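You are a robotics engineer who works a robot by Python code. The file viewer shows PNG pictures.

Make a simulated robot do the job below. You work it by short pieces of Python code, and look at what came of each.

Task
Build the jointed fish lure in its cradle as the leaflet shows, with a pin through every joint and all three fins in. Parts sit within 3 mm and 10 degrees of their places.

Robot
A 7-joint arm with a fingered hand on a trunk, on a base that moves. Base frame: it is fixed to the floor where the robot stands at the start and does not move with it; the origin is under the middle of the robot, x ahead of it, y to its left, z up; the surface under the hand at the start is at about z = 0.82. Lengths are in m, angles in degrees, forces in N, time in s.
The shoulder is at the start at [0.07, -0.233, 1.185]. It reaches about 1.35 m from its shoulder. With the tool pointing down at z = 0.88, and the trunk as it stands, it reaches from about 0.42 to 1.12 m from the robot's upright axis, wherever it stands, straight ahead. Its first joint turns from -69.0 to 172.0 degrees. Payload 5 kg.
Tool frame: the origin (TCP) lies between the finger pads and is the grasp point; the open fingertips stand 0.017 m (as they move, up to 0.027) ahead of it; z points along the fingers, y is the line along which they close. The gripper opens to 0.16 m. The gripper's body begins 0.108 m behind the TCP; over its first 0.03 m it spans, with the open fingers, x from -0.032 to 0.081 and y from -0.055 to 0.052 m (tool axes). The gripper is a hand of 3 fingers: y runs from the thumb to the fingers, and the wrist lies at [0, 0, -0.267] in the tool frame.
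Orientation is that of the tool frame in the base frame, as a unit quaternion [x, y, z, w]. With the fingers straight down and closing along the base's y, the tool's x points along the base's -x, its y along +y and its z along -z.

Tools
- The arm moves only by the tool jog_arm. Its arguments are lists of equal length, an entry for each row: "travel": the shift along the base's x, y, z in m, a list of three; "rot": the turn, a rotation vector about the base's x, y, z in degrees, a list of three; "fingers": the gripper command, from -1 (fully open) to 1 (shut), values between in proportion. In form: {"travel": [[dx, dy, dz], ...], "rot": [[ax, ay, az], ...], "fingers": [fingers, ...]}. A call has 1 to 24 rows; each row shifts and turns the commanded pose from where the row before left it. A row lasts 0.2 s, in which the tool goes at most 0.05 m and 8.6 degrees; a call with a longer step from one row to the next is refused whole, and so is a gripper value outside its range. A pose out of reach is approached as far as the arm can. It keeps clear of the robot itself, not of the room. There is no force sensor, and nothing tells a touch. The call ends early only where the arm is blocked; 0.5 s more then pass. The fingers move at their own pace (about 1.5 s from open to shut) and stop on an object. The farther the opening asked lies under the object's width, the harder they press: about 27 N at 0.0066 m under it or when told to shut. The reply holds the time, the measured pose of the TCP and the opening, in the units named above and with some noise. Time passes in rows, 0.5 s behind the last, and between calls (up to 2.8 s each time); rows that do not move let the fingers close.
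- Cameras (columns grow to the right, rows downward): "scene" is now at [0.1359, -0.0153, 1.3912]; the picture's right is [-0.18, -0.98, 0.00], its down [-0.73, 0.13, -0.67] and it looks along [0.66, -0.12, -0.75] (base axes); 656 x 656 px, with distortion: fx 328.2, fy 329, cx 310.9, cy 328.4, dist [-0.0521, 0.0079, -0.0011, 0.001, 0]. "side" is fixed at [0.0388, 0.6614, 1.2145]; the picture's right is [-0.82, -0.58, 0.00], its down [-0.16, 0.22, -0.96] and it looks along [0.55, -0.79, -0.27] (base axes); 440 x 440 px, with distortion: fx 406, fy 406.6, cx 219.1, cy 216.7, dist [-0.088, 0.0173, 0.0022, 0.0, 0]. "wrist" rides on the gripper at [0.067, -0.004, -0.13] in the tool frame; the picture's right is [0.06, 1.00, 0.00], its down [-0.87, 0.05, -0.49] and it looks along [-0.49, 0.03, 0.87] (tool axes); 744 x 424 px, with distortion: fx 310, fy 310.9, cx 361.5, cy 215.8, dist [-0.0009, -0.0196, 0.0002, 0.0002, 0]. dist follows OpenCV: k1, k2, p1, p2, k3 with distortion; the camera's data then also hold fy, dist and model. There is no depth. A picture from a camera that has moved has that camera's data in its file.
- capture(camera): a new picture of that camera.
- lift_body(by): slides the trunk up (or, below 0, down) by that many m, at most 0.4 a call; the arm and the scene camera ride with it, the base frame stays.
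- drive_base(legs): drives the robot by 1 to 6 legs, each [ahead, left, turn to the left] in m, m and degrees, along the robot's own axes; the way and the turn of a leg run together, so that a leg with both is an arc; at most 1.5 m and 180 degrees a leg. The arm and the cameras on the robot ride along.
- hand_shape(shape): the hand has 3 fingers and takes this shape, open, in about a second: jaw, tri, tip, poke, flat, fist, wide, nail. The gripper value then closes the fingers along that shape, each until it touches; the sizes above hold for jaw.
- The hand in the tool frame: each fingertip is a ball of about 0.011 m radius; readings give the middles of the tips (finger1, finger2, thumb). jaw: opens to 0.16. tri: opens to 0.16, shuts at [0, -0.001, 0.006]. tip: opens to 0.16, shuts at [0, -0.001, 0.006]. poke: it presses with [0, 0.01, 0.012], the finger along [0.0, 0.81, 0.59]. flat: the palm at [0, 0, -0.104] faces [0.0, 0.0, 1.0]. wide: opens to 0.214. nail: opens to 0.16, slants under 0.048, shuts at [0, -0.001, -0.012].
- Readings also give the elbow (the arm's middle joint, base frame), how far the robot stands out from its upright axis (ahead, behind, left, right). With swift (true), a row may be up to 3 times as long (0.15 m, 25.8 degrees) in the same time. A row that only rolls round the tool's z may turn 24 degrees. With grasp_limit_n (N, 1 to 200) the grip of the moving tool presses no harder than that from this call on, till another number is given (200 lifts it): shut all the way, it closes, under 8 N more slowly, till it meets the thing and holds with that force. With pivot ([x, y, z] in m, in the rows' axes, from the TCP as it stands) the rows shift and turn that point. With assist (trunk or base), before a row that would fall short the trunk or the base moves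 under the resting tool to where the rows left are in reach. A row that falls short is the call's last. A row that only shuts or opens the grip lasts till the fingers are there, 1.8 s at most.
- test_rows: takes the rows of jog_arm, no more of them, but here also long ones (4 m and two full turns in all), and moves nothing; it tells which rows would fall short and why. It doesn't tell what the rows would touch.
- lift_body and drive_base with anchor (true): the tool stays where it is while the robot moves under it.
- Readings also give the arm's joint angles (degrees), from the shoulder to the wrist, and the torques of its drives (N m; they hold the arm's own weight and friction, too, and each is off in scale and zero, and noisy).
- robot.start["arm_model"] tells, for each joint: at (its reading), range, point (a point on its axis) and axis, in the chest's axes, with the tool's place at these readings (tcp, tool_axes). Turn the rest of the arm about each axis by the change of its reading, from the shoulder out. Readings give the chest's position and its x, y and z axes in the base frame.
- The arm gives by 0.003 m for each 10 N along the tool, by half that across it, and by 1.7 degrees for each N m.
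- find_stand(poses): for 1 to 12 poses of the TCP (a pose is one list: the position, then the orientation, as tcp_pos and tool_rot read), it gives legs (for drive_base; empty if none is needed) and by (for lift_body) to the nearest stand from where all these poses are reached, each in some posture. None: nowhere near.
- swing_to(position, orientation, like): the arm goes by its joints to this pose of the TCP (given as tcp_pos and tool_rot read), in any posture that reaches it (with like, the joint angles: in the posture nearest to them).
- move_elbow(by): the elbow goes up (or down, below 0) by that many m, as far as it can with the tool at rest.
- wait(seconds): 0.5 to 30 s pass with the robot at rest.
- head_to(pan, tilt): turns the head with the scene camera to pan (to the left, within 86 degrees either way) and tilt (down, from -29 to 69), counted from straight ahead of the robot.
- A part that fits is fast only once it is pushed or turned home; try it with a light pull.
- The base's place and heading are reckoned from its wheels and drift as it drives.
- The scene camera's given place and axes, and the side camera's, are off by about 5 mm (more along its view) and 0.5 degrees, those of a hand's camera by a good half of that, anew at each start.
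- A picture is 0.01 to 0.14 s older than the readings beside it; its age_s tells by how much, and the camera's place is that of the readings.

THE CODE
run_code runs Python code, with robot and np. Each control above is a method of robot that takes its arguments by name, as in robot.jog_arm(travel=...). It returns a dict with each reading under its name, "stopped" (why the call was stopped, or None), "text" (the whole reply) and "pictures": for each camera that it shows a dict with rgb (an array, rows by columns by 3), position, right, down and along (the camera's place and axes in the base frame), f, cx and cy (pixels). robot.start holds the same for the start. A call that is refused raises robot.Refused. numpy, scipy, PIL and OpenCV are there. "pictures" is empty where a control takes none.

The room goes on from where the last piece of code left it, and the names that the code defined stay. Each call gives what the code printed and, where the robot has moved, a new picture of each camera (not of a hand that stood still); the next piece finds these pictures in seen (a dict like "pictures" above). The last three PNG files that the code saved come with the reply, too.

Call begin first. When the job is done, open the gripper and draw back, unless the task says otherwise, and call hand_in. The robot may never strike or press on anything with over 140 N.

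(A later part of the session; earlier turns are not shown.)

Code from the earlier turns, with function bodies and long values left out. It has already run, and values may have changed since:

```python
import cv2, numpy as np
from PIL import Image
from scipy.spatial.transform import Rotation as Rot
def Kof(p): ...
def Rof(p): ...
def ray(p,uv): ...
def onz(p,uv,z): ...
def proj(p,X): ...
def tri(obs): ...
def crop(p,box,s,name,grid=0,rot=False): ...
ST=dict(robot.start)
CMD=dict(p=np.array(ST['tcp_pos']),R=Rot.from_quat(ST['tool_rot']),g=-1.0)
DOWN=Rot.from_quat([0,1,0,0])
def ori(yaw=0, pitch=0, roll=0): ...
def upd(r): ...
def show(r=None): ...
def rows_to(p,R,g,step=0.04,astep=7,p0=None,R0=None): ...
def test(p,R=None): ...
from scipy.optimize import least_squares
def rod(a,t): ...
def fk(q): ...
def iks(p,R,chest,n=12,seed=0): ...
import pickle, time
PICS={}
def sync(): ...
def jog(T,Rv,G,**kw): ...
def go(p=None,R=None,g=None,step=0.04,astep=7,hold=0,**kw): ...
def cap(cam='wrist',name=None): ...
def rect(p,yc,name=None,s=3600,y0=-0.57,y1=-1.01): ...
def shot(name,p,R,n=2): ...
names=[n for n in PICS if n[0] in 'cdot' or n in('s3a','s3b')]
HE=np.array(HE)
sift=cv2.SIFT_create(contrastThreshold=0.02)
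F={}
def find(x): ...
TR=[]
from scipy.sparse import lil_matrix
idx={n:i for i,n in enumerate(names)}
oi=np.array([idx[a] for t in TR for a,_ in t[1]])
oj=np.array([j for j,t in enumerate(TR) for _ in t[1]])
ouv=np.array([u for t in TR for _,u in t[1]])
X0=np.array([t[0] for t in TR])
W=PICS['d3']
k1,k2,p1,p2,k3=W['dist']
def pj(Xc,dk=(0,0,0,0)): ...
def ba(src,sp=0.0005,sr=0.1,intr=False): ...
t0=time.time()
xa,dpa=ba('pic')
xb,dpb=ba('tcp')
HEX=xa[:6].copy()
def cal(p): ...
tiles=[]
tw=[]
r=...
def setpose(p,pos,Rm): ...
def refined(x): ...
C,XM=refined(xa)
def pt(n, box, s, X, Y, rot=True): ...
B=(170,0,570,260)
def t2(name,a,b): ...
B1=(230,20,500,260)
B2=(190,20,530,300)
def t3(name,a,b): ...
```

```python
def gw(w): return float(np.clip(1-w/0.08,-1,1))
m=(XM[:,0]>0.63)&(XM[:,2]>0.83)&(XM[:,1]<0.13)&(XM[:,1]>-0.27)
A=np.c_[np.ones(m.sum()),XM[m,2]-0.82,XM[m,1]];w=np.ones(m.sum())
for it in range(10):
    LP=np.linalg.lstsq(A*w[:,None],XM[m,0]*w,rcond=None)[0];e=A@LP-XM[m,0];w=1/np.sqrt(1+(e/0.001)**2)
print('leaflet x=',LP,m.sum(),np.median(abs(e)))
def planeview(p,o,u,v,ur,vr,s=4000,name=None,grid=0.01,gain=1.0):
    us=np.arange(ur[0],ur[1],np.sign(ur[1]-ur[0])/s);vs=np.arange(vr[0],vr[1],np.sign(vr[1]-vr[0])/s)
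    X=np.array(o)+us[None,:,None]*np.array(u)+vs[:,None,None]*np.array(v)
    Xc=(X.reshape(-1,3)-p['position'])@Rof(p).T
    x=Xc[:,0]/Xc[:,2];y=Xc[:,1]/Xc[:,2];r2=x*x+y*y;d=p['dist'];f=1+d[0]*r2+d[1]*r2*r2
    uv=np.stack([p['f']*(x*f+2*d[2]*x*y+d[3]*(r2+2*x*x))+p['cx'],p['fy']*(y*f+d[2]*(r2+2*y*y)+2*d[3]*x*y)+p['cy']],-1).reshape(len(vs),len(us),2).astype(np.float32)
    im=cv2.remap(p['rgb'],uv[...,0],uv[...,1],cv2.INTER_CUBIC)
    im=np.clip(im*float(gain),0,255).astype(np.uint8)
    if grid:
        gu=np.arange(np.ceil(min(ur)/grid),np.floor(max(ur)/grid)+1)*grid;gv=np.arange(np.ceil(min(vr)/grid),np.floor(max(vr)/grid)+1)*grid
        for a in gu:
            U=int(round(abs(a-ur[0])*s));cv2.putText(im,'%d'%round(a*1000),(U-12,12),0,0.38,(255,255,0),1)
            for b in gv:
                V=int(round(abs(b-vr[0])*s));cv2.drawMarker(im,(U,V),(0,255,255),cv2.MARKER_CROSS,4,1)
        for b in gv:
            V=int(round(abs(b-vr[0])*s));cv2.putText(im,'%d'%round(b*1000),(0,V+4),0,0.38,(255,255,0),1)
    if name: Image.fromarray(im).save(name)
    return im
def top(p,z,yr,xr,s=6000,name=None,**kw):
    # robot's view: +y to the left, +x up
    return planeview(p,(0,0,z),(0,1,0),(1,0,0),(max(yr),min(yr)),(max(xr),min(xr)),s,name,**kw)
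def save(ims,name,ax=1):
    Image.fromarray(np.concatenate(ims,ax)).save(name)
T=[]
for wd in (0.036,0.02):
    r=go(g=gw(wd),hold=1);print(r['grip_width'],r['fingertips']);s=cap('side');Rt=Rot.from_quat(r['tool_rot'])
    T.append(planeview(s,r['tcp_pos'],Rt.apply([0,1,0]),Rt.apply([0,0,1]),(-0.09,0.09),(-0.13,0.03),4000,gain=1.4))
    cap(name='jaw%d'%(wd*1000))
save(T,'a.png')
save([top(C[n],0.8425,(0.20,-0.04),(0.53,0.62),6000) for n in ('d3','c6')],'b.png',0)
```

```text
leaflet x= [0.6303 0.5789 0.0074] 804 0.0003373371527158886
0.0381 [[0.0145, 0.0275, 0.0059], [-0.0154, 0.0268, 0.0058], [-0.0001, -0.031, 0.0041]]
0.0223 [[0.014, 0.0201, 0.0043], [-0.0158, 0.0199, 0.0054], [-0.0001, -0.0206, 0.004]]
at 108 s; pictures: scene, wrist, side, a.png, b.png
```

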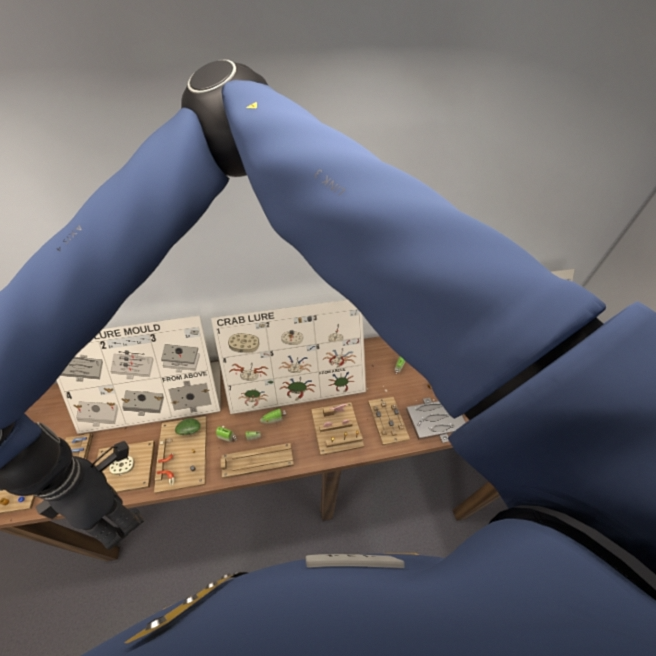

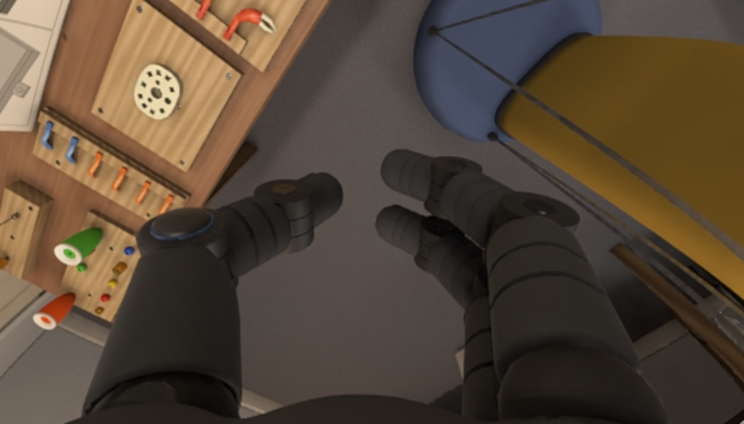

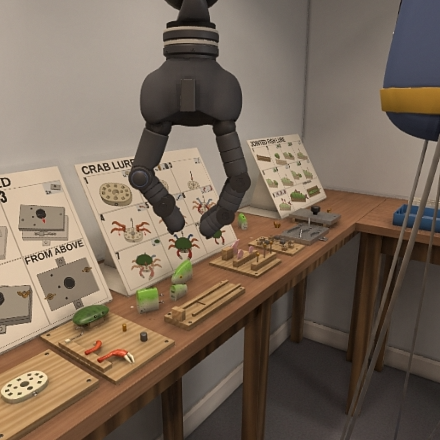

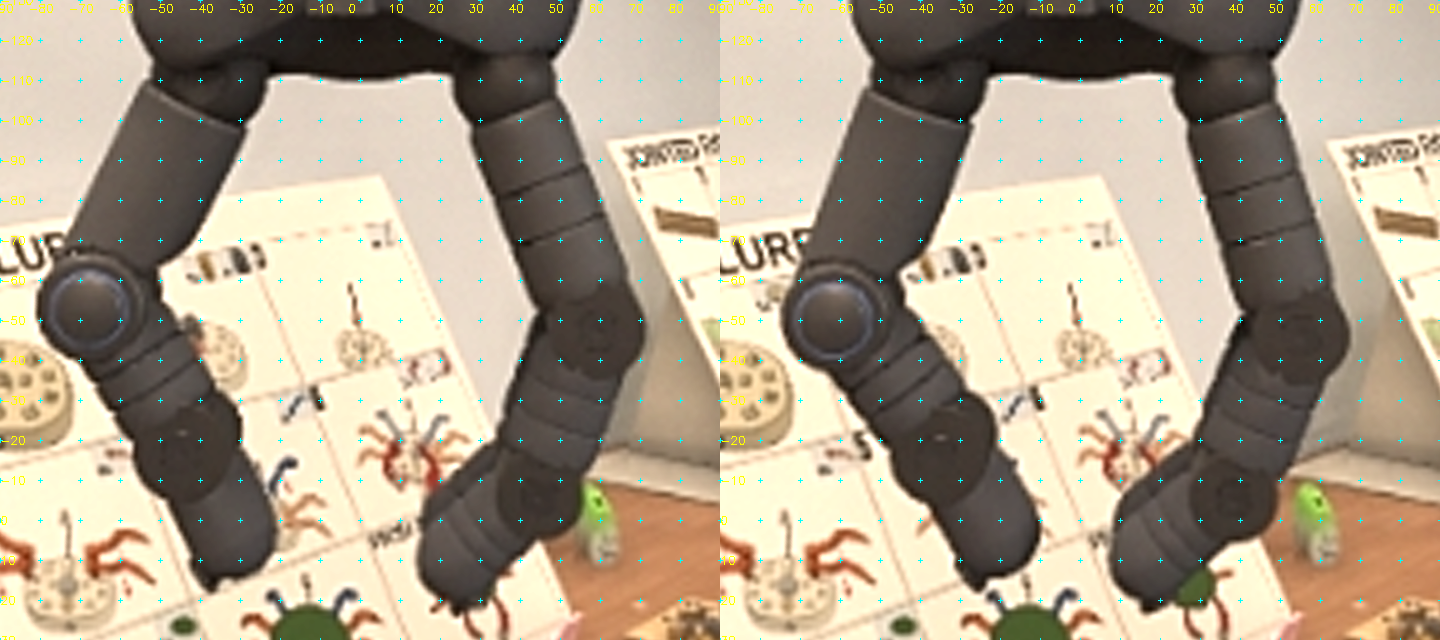

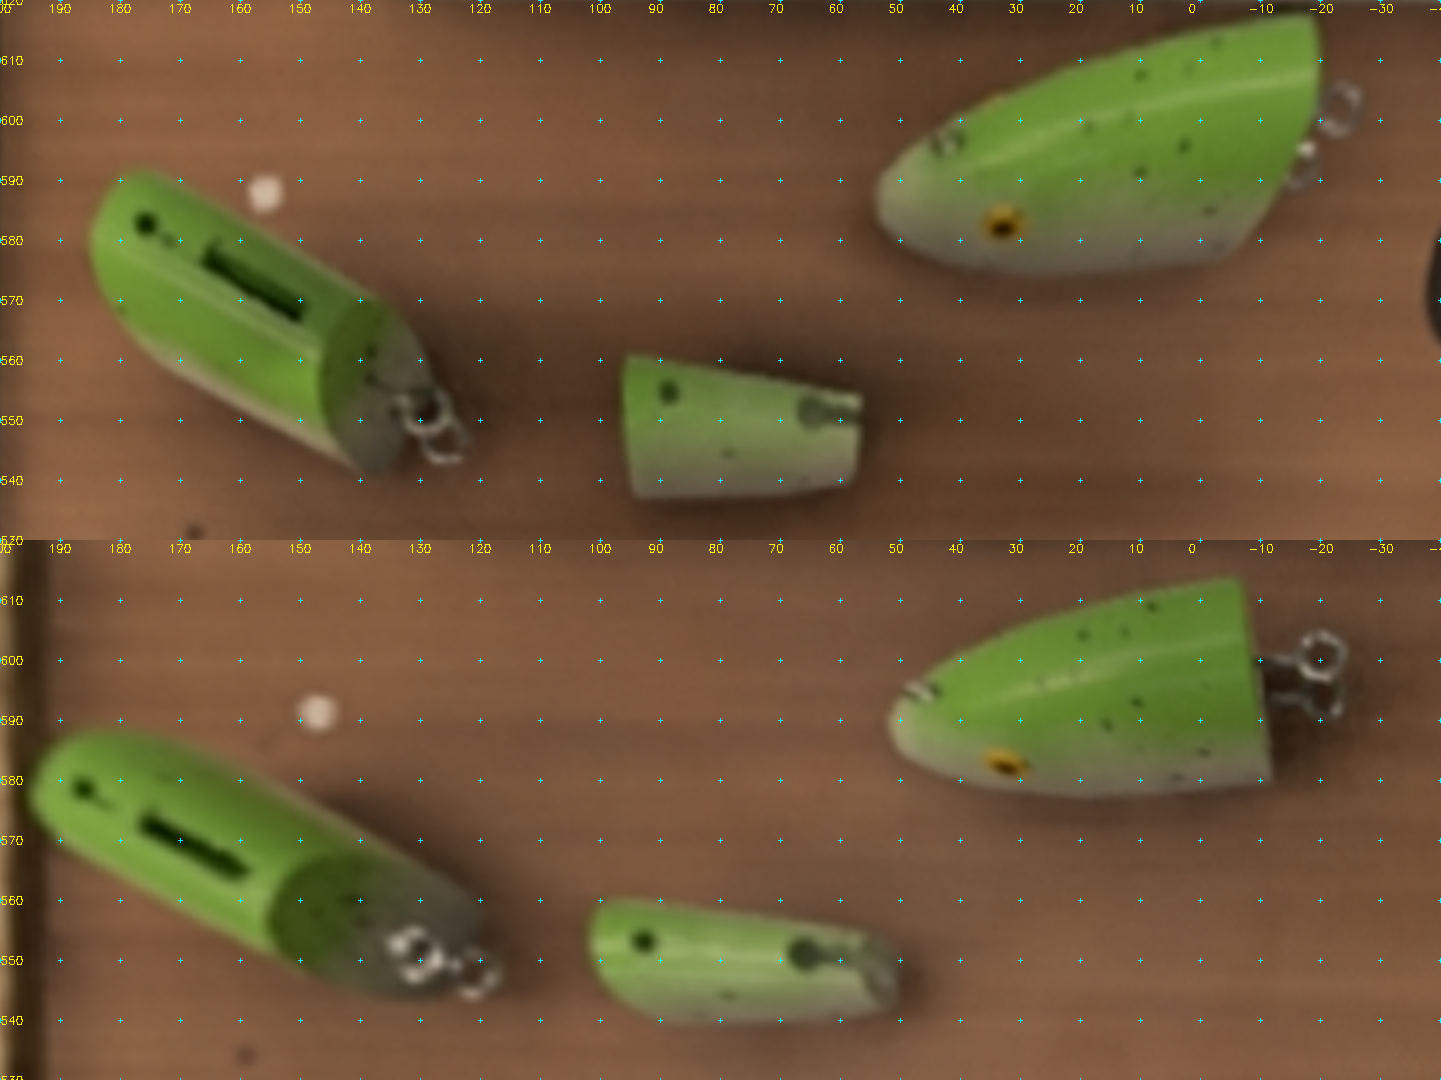

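```python
go((0.45,0.2,1.05),ori(125,0))
go((0.50,0.12,0.96),ori(180,0),g=-1)
L=[('e0',(0.50,0.11,0.93),ori(180,0)),('e1',(0.51,0.12,0.93),ori(240,25))]
for n,p,R in L:
    t=test(p,R)
    if not t.startswith('every'): print(n,t); continue
    r=shot(n,p,R); show(r)
if 'e1' in PICS: crop(PICS['e1'],(170,30,520,290),4,'a.png',rot=True)
save([top(C[n],0.837,(0.175,-0.035),(0.445,0.515),7000) for n in ('d5','c6')],'b.png',0)
```

```text
t 112.8 tcp [0.5018, 0.1088, 0.9301] ypr [179.9   0.2  -0.1] w 0.1599 stop None q [97.0, -0.6, -128.0, 115.4, -52.1, -9.0, -69.4]
t 115.4 tcp [0.5104, 0.1194, 0.9321] ypr [-119.8   25.1   -0.7] w 0.1599 stop None q [95.7, -12.6, -127.8, 96.6, -68.0, 19.9, -135.5]
at 115 s; pictures: scene, wrist, side, a.png, b.png
```

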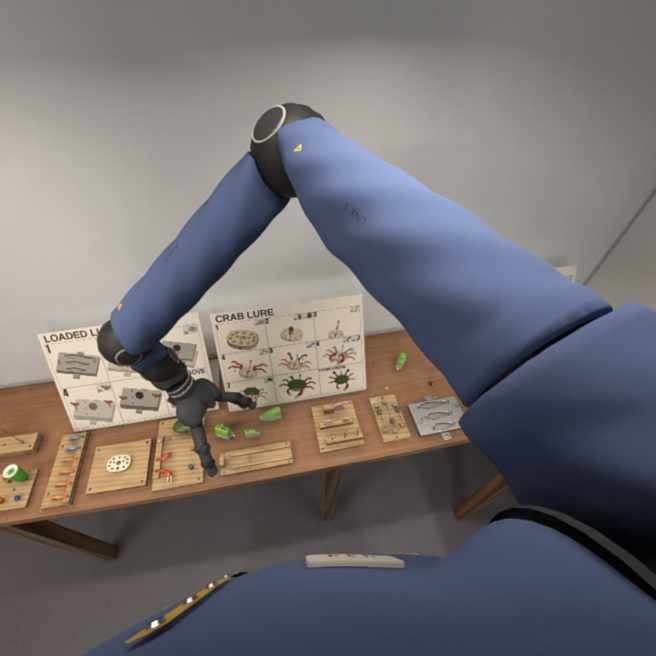

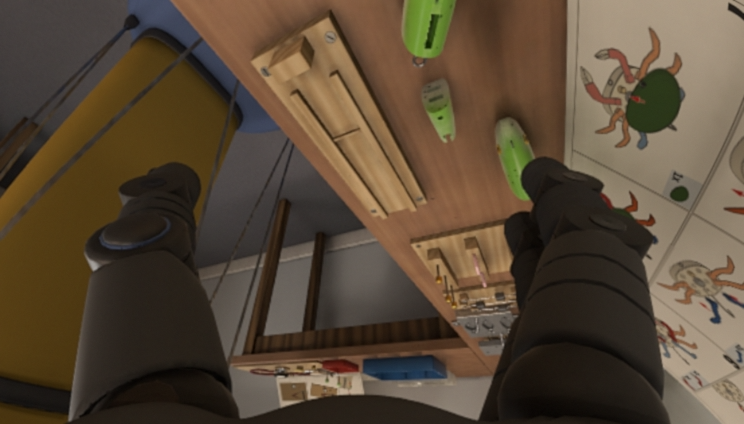

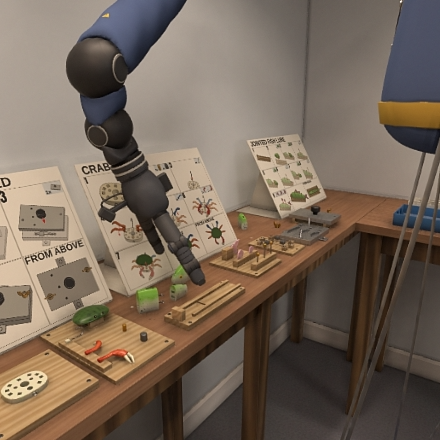

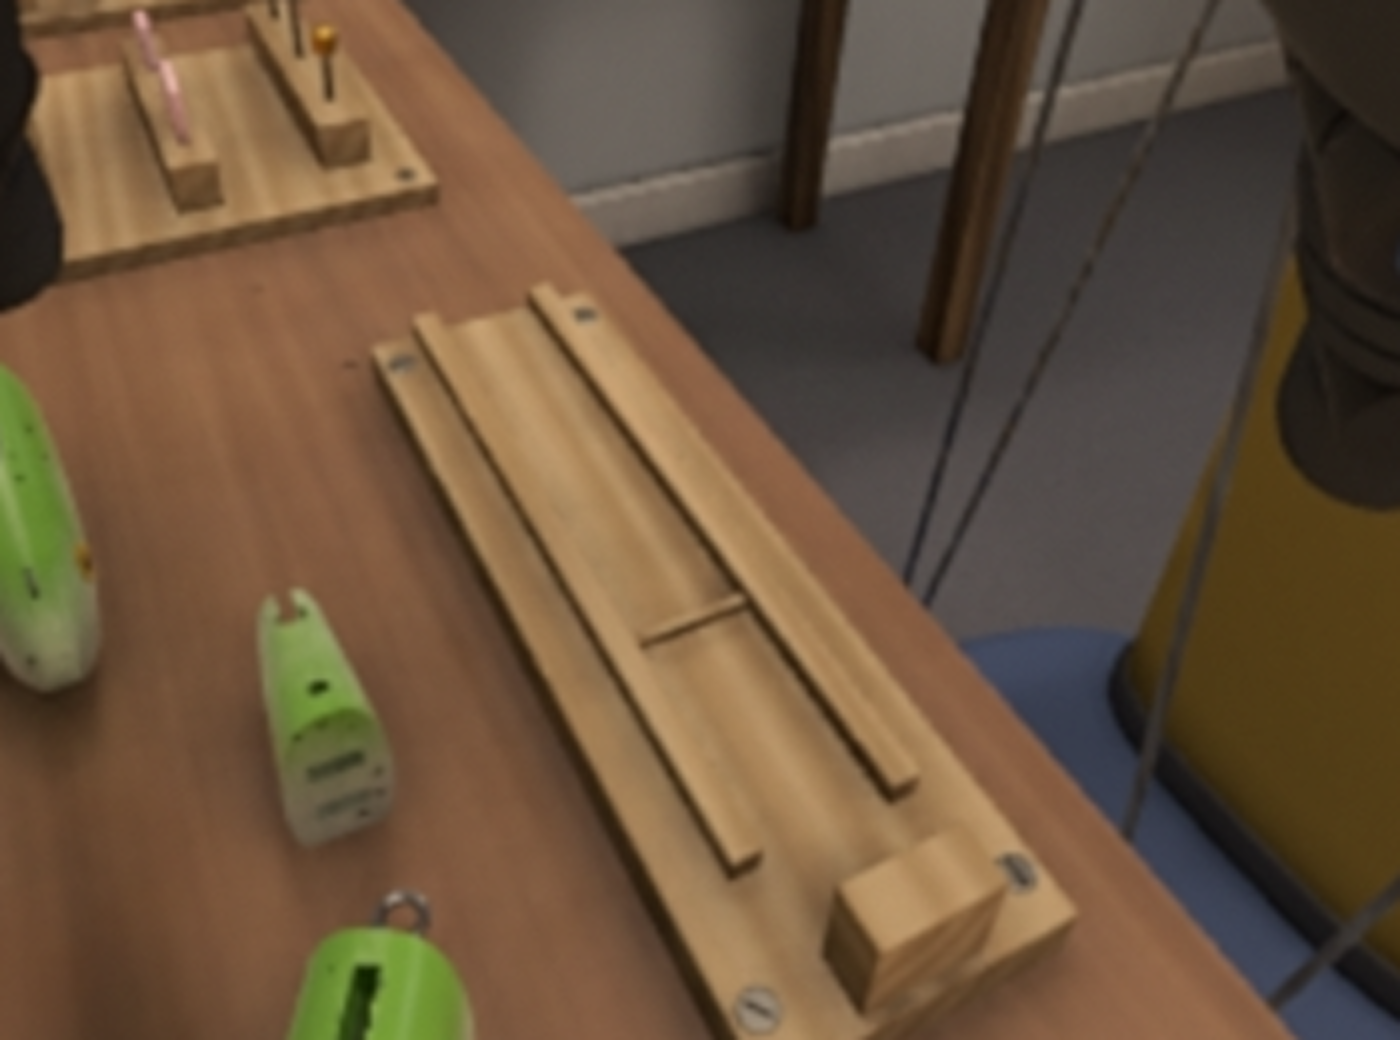

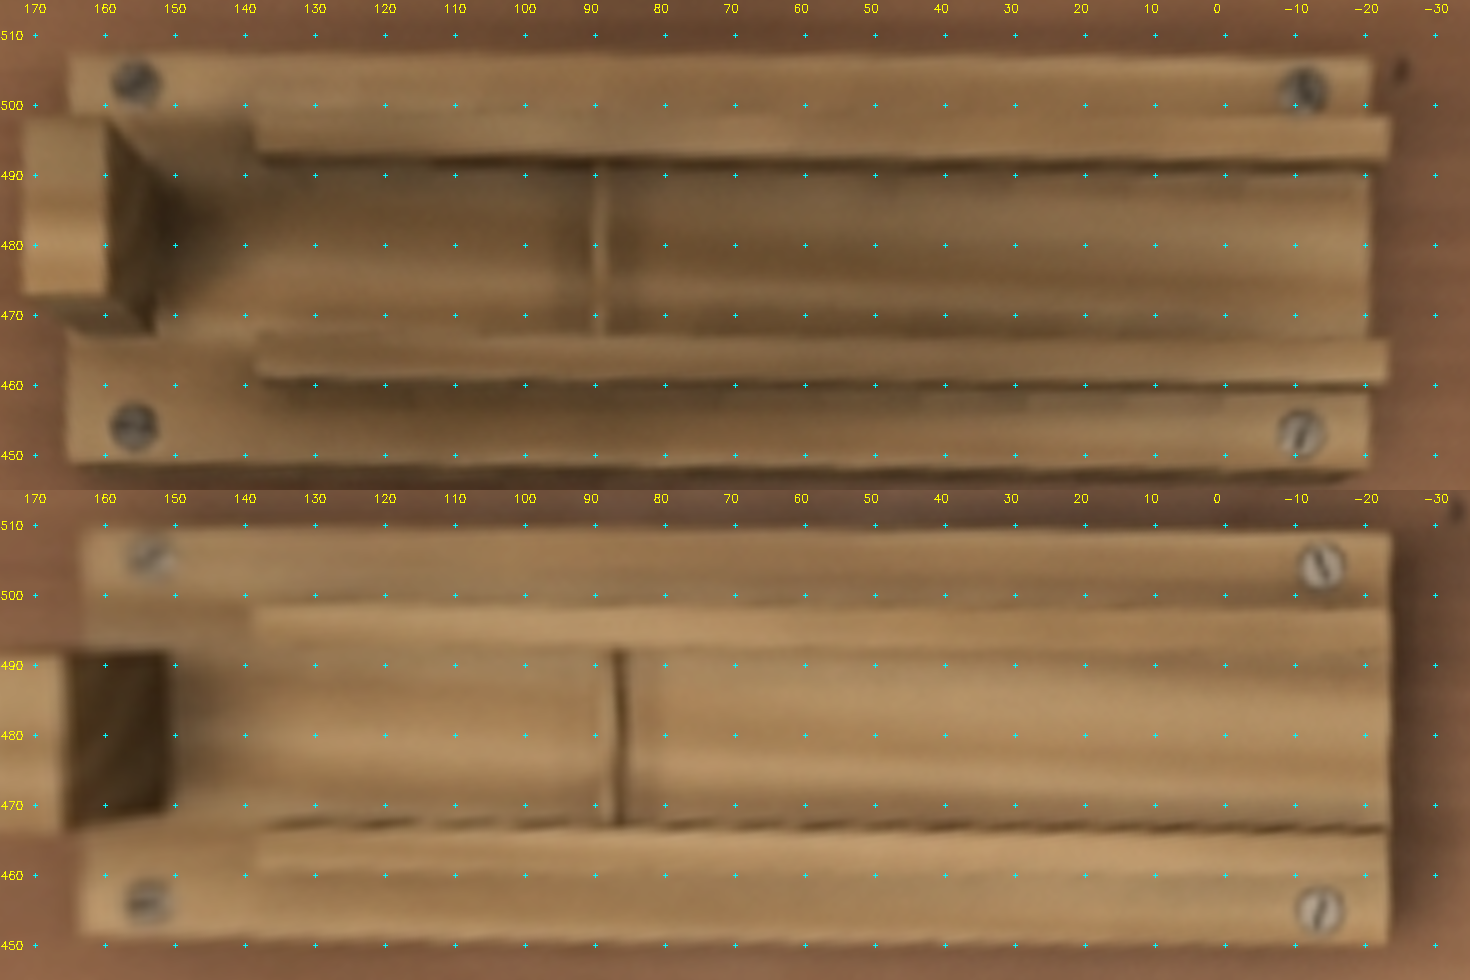

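```python
go((0.51,0.10,0.97),ori(180,0));go((0.52,0.05,0.96),ori(96,0))
p=PICS['leafc2']
src=np.array([[540-(X+.5)/4-.5,250-(Y+.5)/4-.5] for X,Y in [(513,377),(505,543),(1105,419),(1090,589)]],np.float32)
und=cv2.undistort(p['rgb'],Kof(p),np.array(p['dist']))
srcu=cv2.undistortPoints(src.reshape(-1,1,2),Kof(p),np.array(p['dist']),P=Kof(p)).reshape(-1,2)
s=5
dst=np.array([[(175-y)*s,(520-x)*s] for x,y in [(505,157.4),(455,157.4),(505,-12.8),(455,-12.8)]],np.float32)
im=cv2.warpPerspective(und,cv2.getPerspectiveTransform(srcu,dst),(270*s,80*s),flags=cv2.INTER_CUBIC);im=np.clip(im*1.6,0,255).astype(np.uint8)
for y in range(170,-95,-10):
    cv2.putText(im,str(y),((175-y)*s-12,12),0,0.38,(255,0,0),1)
    for x in range(450,520,10): cv2.drawMarker(im,((175-y)*s,(520-x)*s),(0,255,255),0,4,1)
Image.fromarray(im).save('a.png')
# map with descriptors
MD=[];MI=[]
for j,t in enumerate(TR):
    e=[np.linalg.norm(proj(C[a],XM[j])-u) for a,u in t[1]]
    ds=np.array([C[a]['position']-XM[j] for a,u in t[1]]);ds/=np.linalg.norm(ds,axis=1,keepdims=True)
    if np.median(e)>0.45 or (ds@ds.T).min()>np.cos(np.radians(12)): continue
    if 0.53<XM[j][0]<0.62 and -0.04<XM[j][1]<0.19 and XM[j][2]>0.823: continue
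    for (a,u),ee in zip(t[1],e):
        if ee<0.8:
            i=np.argmin(np.linalg.norm(F[a][0]-u,axis=1));MD.append(F[a][1][i]);MI.append(j)
MD=np.array(MD);MI=np.array(MI);print(len(set(MI)))
def feats(p):
    g=cv2.cvtColor(p['rgb'],cv2.COLOR_RGB2GRAY);g2=cv2.resize(g,None,fx=2,fy=2,interpolation=cv2.INTER_CUBIC)
    k,d=sift.detectAndCompute(g2,None);uv=(np.array([a.pt for a in k])+0.25)/2-0.5;m=np.array([a.size for a in k])/2<10
    d=np.sqrt(d/d.sum(1,keepdims=True));return uv[m],d[m]
def loc(p,verbose=True):
    q=cal(p);uv,d=feats(p);M0=Rof(q).T
    Xc=(XM[MI]-q['position'])@M0;ok=(Xc[:,2]>0.03)&(np.hypot(Xc[:,0],Xc[:,1])<1.5*Xc[:,2])
    pu=pj(Xc[ok]);Sm=MD[ok]@d.T;Sm[np.linalg.norm(pu[:,None]-uv[None],axis=2)>5]=0
    best={}
    for j,i,sc in zip(MI[ok],Sm.argmax(1),Sm.max(1)):
        if sc>0.9 and sc>best.get(j,(0,0))[1]: best[j]=(i,sc)
    js=list(best);X=XM[js];U=uv[[best[j][0] for j in js]]
    def res(x): return pj((X-q['position']-x[:3]/1000)@(Rot.from_rotvec(x[3:],degrees=True).as_matrix()@M0))-U
    x=np.zeros(6);cov=np.eye(6)
    if len(js)>4:
        for sg in (2,1,.5,.5,.4,.4):
            w=1/np.sqrt(1+(np.linalg.norm(res(x),axis=1)/sg)**2)/0.35
            so=least_squares(lambda x:np.r_[(res(x)*w[:,None]).ravel(),x[:3]/0.6,x[3:]/0.08],x);x=so.x
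        cov=np.linalg.inv(so.jac.T@so.jac)
    out=setpose(q,q['position']+x[:3]/1000,Rot.from_rotvec(x[3:],degrees=True).as_matrix()@M0)
    out['T'],out['TR']=tool_of(out)
    if verbose: print('loc n',len(js),'inl',int((np.linalg.norm(res(x),axis=1)<0.6).sum()) if js else 0,'sd',np.sqrt(np.diag(cov))[:3].round(2),'tool',out['T'],'ypr',((out['TR']*DOWN.inv()).as_euler('ZYX',degrees=True)*[1,-1,1]).round(2),'-cmd mm',((out['T']-p['cmdp'])*1000).round(1))
    return out
# camera in tool frame (calibrated)
hm=HE.mean(0);_R=Rot.from_rotvec(hm[3:],degrees=True);CT_p=hm[:3]+_R.apply(HEX[:3]/1000);CT_R=_R*Rot.from_rotvec(HEX[3:],degrees=True);print(CT_p)
def tool_of(c):
    Rt=Rot.from_matrix(Rof(c).T)*CT_R.inv();return c['position']-Rt.apply(CT_p),Rt
def look(name=None,n=3,verbose=True):
    ps=[cap() for k in range(n)];q=ps[-1];q['rgb']=np.round(np.mean([a['rgb'] for a in ps],0)).astype(np.uint8)
    c=loc(q,verbose)
    if name: PICS[name]=q;C[name]=c
    return c
def intool(p): return setpose(p,CT_p,CT_R.as_matrix())
for n in ('e0','e1'): C[n]=loc(PICS[n])
for n in ('c5','c6','c7','d0','d3'): loc(PICS[n])
c=look('f0')
T=[]
for n in ('jaw36','jaw20','sh_jaw'):
    q=intool(PICS[n]);im=crop(q,(250,120,480,280),3,None);im=np.clip(im*1.8,0,255).astype(np.uint8)
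    for t,rr in zip(PICS[n]['tips'],(.010,.010,.011)):
        u=proj(q,t);dd=(t-q['position'])@q['along'];cv2.circle(im,(int((u[0]-250+.5)*3),int((u[1]-120+.5)*3)),int(rr/dd*310*3),(255,0,0),1)
    T.append(im)
save(T[:2],'b.png')
```

```text
1030
[ 0.0686 -0.0035 -0.137 ]
loc n 32 inl 12 sd [0.29 0.3  0.17] tool [0.5003 0.1098 0.9296] ypr [179.93   0.12  -0.33] -cmd mm [ 0.3 -0.2 -0.4]
loc n 91 inl 45 sd [0.25 0.17 0.31] tool [0.511  0.1198 0.9318] ypr [-119.85   25.19   -0.74] -cmd mm [ 1.  -0.2  1.8]
loc n 135 inl 112 sd [0.2  0.12 0.14] tool [ 0.496  -0.0572  0.9529] ypr [90.01  0.16 -0.19] -cmd mm [-4.   2.8  2.9]
loc n 163 inl 146 sd [0.16 0.11 0.11] tool [0.4963 0.0403 0.9437] ypr [90.03  0.29 -0.14] -cmd mm [-3.7  0.3  3.7]
loc n 168 inl 144 sd [0.16 0.16 0.1 ] tool [0.4996 0.1209 0.9439] ypr [ 89.93 -11.61  -0.19] -cmd mm [-0.4  0.9  3.9]
loc n 182 inl 155 sd [0.15 0.09 0.11] tool [0.5192 0.0814 0.9405] ypr [90.22 19.9  -0.27] -cmd mm [-0.8  1.4  0.5]
loc n 245 inl 201 sd [0.1  0.07 0.07] tool [0.5406 0.0811 0.9208] ypr [-0.04 -0.19 -0.01] -cmd mm [0.6 1.1 0.8]
loc n 187 inl 135 sd [0.18 0.12 0.12] tool [0.5197 0.0495 0.961 ] ypr [96.08  0.3  -0.02] -cmd mm [-0.3 -0.5  1. ]
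at 121 s; pictures: scene, wrist, side, a.png, b.png
```

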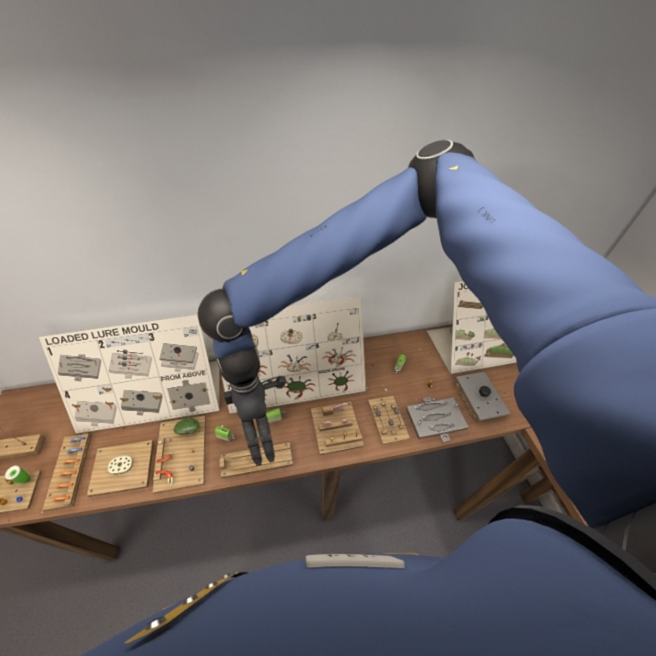

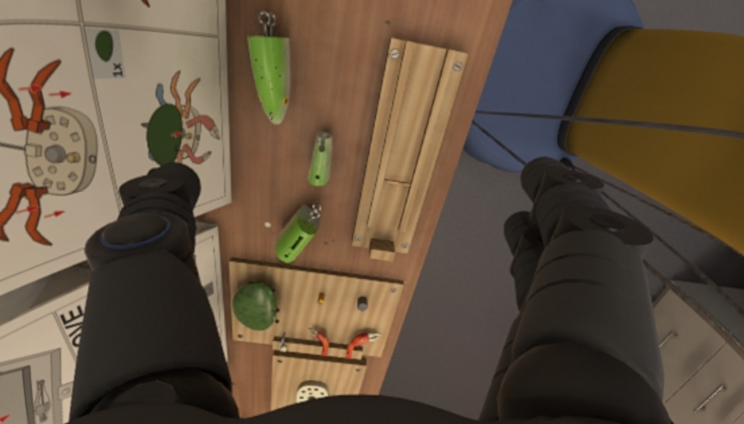

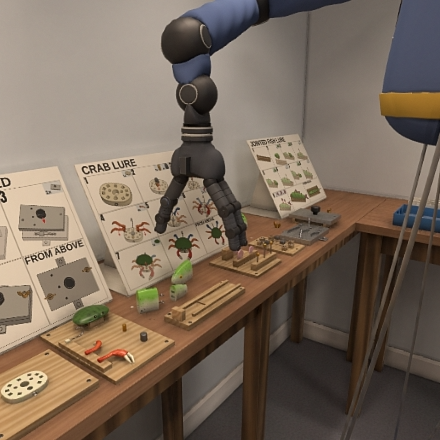

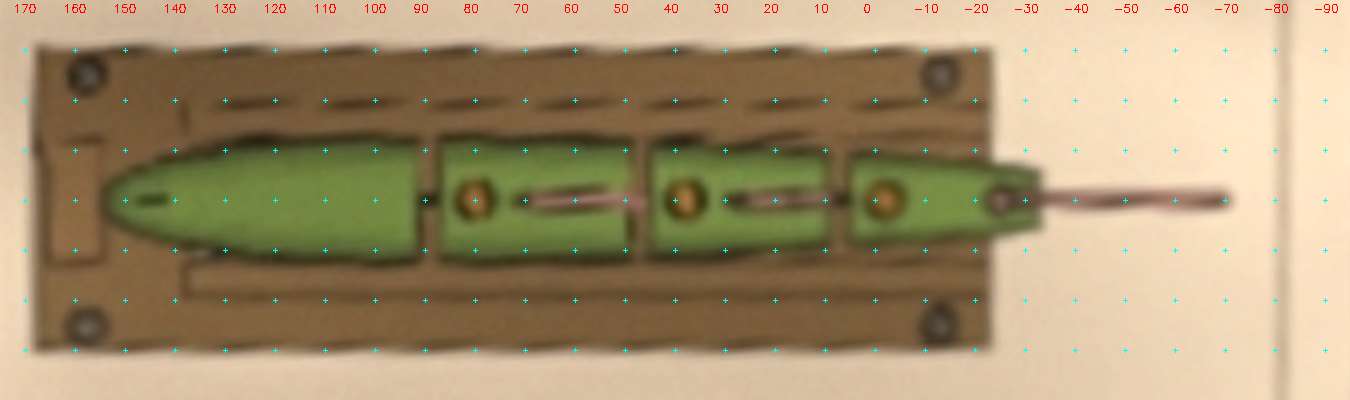

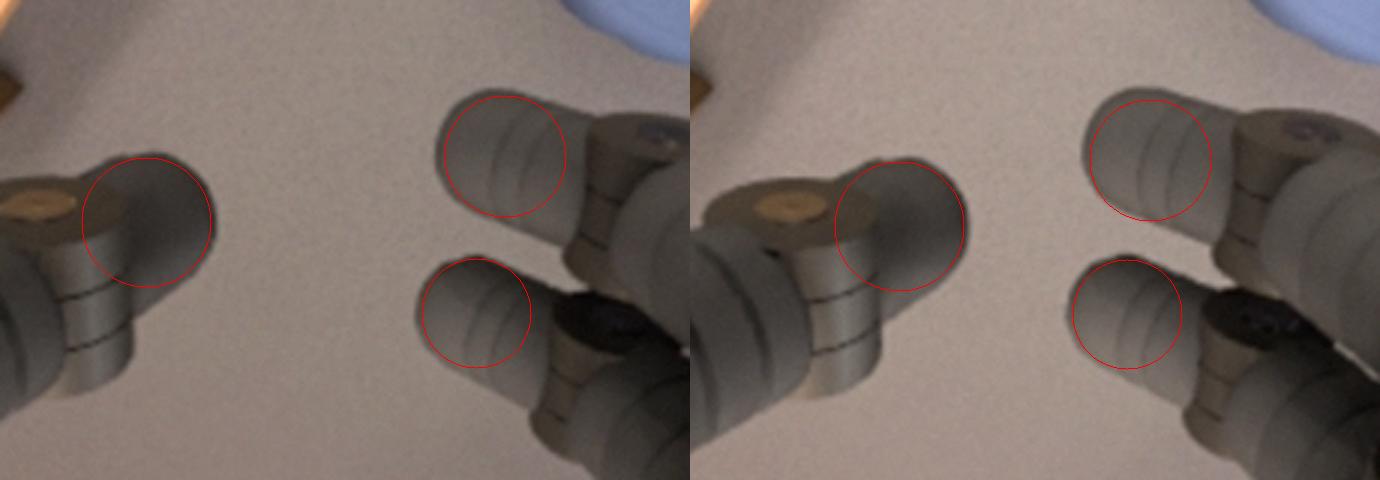

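```python
go((0.575,0.0,0.93),ori(96.5,0,0),g=gw(0.034)); print(ST['grip_width'],ST['fingertips'])
c=look('f1')
go((0.585,0.035,0.93),ori(96.5,0,0)); c=look('f2')
ims=[top(C[n],0.847,(0.06,-0.035),(0.572,0.618),7500) for n in ('f1','f2','f0','d3','d4','c6')]
save([np.hstack(ims[i:i+2]) for i in (0,2,4)],'a.png',0)
```

```text
0.1118 [[0.0148, 0.0619, 0.0056], [-0.0148, 0.0612, 0.0061], [-0.0001, -0.0699, 0.0052]]
loc n 73 inl 34 sd [0.23 0.14 0.16] tool [ 0.5753 -0.0014  0.9325] ypr [96.79  0.17 -0.23] -cmd mm [ 0.3 -1.4  2.5]
loc n 91 inl 42 sd [0.22 0.14 0.16] tool [0.5839 0.0345 0.9321] ypr [96.71  0.12 -0.21] -cmd mm [-1.1 -0.5  2.1]
at 124 s; pictures: scene, wrist, side, a.png
```

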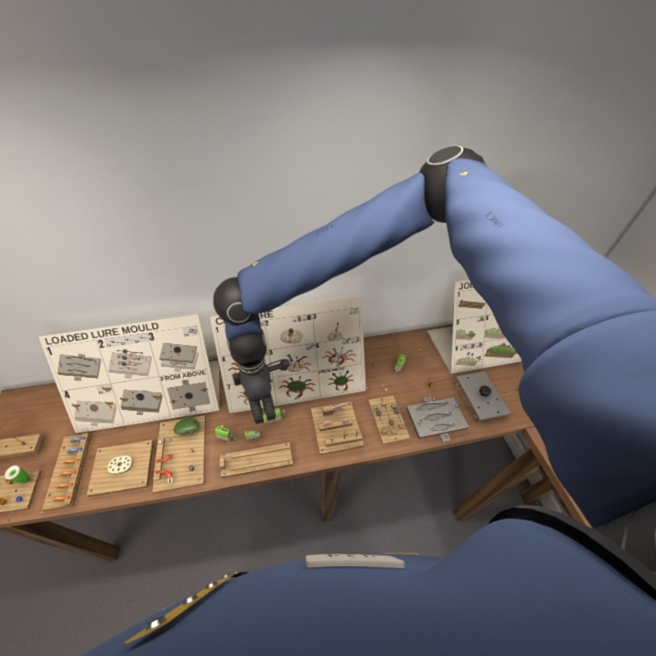

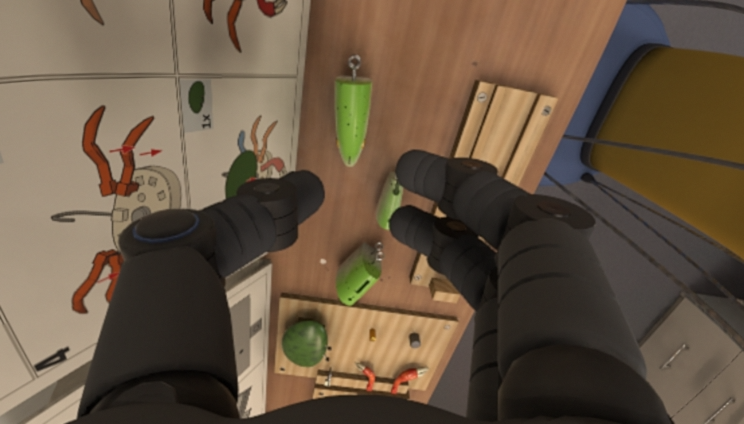

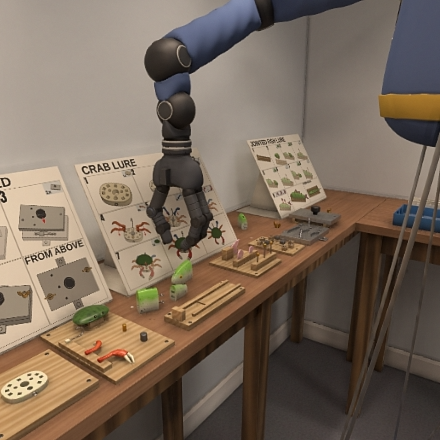

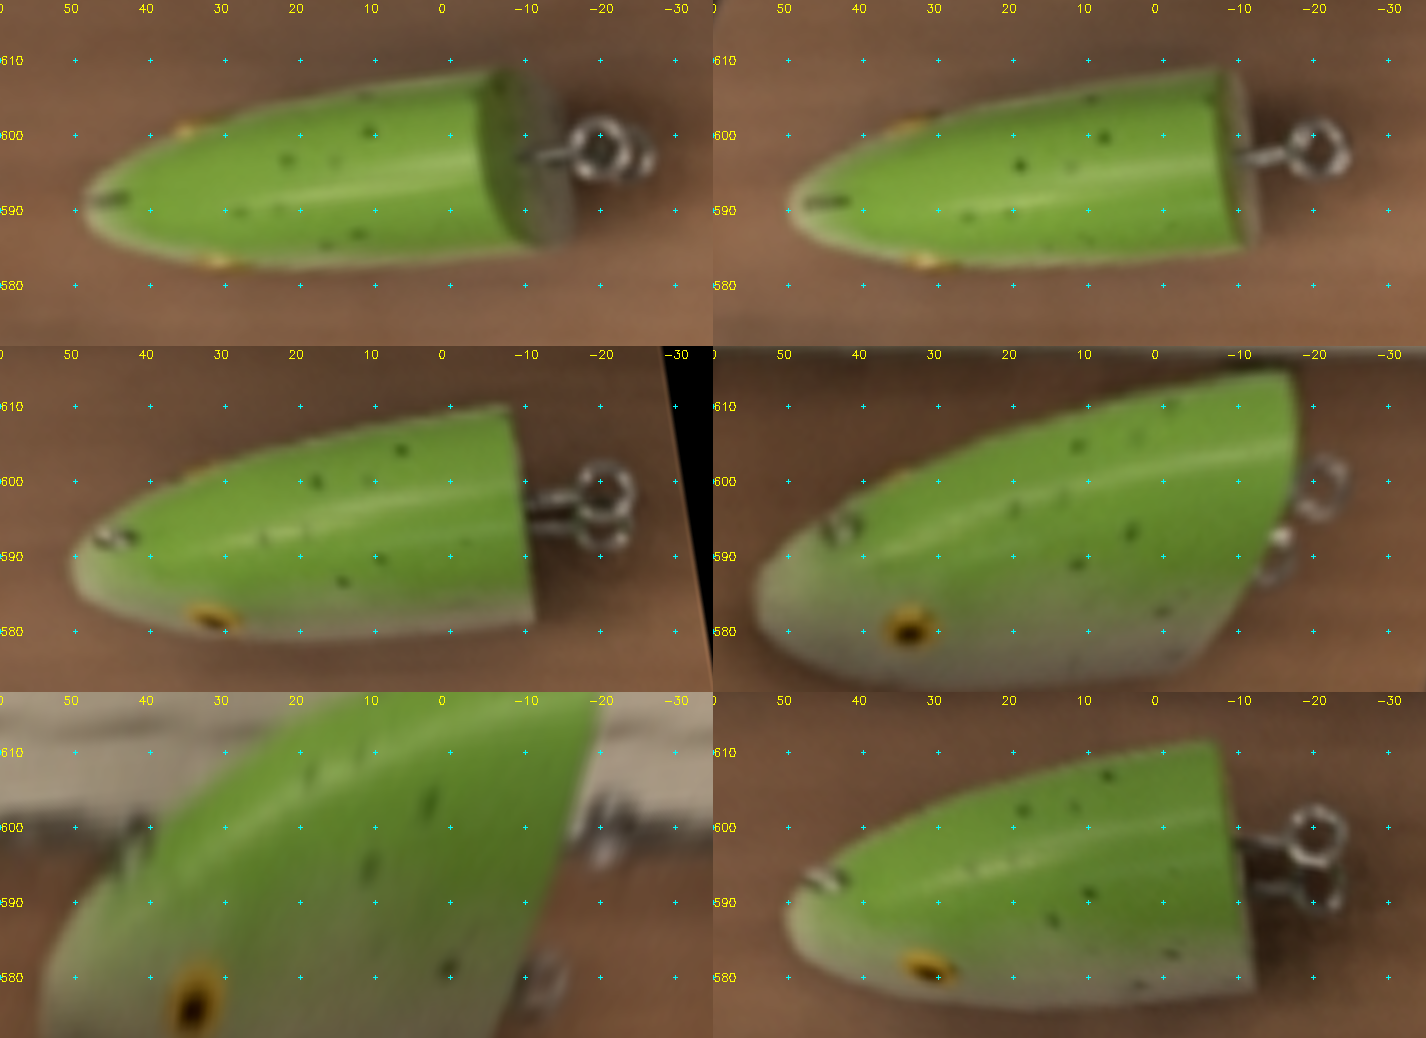

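```python
R=ori(96.5,0,-5)
go((0.588,0.0094,0.90),R);c0=look()
for d in [(0.001,0,0)]*2+[(-0.0005,0,0)]*3+[(0,0.0005,0)]*2+[(0,-0.0005,0)]*2+[(0,0,-0.001)]*3+[(0,0,0.001)]*2:
    r=go(CMD['p']+d);c=look(n=1,verbose=False);print(np.array(d)*1000,'vis',((c['T']-CMD['p'])*1000).round(2),'read',((np.array(r['tcp_pos'])-CMD['p'])*1000).round(1),r['fingertips'][2],r['clock'])
```

```text
loc n 54 inl 22 sd [0.21 0.15 0.17] tool [0.5871 0.0072 0.9001] ypr [96.79  0.18 -5.21] -cmd mm [-0.9 -2.2  0.1]
[1. 0. 0.] vis [-0.57 -2.6  -0.54] read [-0.3 -2.7 -0.9] [-0.0008, -0.0285, 0.0048] 125.0
[1. 0. 0.] vis [ 0.21 -2.08 -0.55] read [-1.2 -1.3  0.4] [-0.0008, -0.0285, 0.0048] 125.6
[-0.5  0.   0. ] vis [-0.26 -1.63  0.86] read [-0.6 -0.5  0.5] [-0.0008, -0.0285, 0.0048] 126.3
[-0.5  0.   0. ] vis [ 0.43 -1.46  0.79] read [ 0.1 -0.2  0.4] [-0.0008, -0.0285, 0.0048] 126.6
[-0.5  0.   0. ] vis [-0.04 -1.01  1.41] read [ 1.3 -0.5  1.5] [-0.0008, -0.0285, 0.0048] 127.0
[0.  0.5 0. ] vis [ 0.09 -1.47  1.34] read [ 1.5 -0.9  1.4] [-0.0008, -0.0285, 0.0048] 127.3
[0.  0.5 0. ] vis [-0.5  -0.27  1.36] read [0.3 1.3 0.9] [-0.0008, -0.0285, 0.0048] 127.7
[ 0.  -0.5  0. ] vis [-0.15 -0.61  0.99] read [-0.5  0.1  0.5] [-0.0008, -0.0285, 0.0048] 128.2
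[ 0.  -0.5  0. ] vis [-0.24 -0.93  0.99] read [ 0.2 -2.1  1.1] [-0.0008, -0.0285, 0.0048] 128.7
[ 0.  0. -1.] vis [-0.08 -0.94  0.69] read [1.3 0.8 0. ] [-0.0008, -0.0285, 0.0048] 129.2
[ 0.  0. -1.] vis [ 0.03 -1.62  0.29] read [-0.2 -1.   0.8] [-0.0008, -0.0285, 0.0048] 129.7
[ 0.  0. -1.] vis [-0.69 -1.2   1.29] read [-0.9  0.8  1.1] [-0.0008, -0.0285, 0.0048] 130.1
[0. 0. 1.] vis [-0.44 -0.97  1.16] read [-0.1  0.1  1.7] [-0.0008, -0.0285, 0.0048] 130.6
[0. 0. 1.] vis [-0.42 -0.79  1.11] read [-0.4 -0.8  2.9] [-0.0008, -0.0285, 0.0048] 131.1
at 131 s; pictures: scene, wrist, side
```

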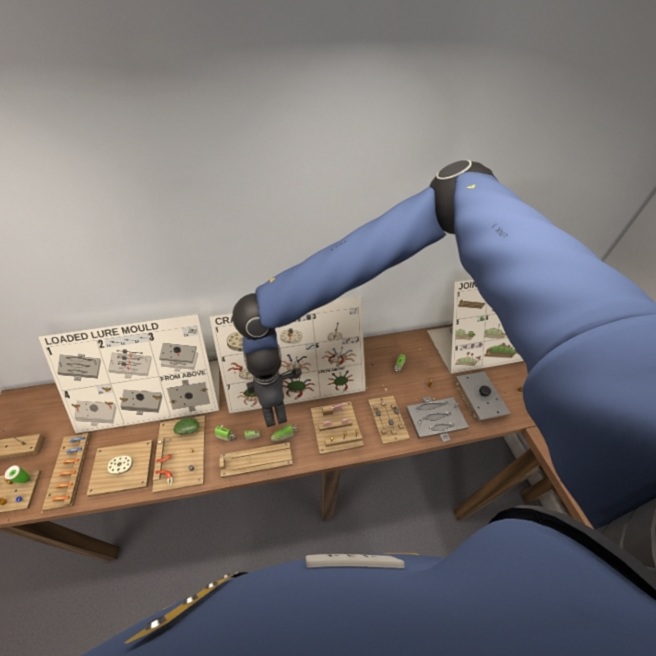

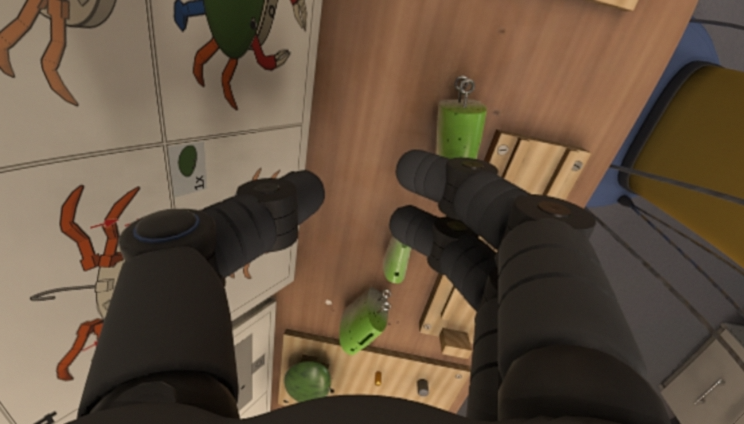

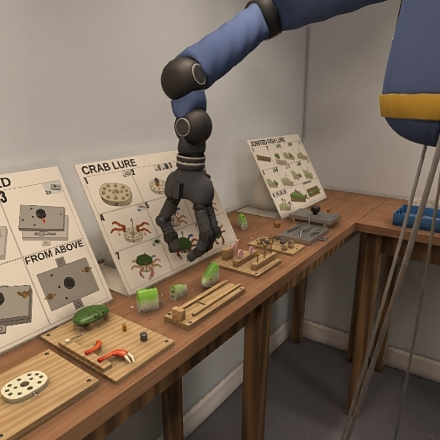

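```python
Image.fromarray(np.hstack([c0['rgb'][:,200:560],c['rgb'][:,200:560]])).save('b.png')
go((0.55,0.01,0.94),ori(96.5,0,0),g=gw(0.07),hold=3); c=look('f3')
go((0.55,-0.04,0.93),ori(96.5,0,0)); c=look('f4')
go((0.53,-0.02,0.93),ori(30,10,0)); c=look('f5')
ims=[top(C[n],0.847,(0.04,-0.07),(0.52,0.58),6500) for n in ('f3','f4','f5')]
save(ims,'a.png',0)
```

```text
loc n 121 inl 68 sd [0.2  0.12 0.12] tool [0.5486 0.0082 0.9403] ypr [96.65  0.24 -0.48] -cmd mm [-1.4 -1.8  0.3]
loc n 102 inl 46 sd [0.23 0.11 0.11] tool [ 0.5498 -0.0413  0.9315] ypr [96.73  0.33 -0.48] -cmd mm [-0.2 -1.3  1.5]
loc n 228 inl 129 sd [0.13 0.13 0.14] tool [ 0.5299 -0.0204  0.9309] ypr [30.06  9.87 -0.15] -cmd mm [-0.1 -0.4  0.9]
at 135 s; pictures: scene, wrist, side, b.png, a.png
```

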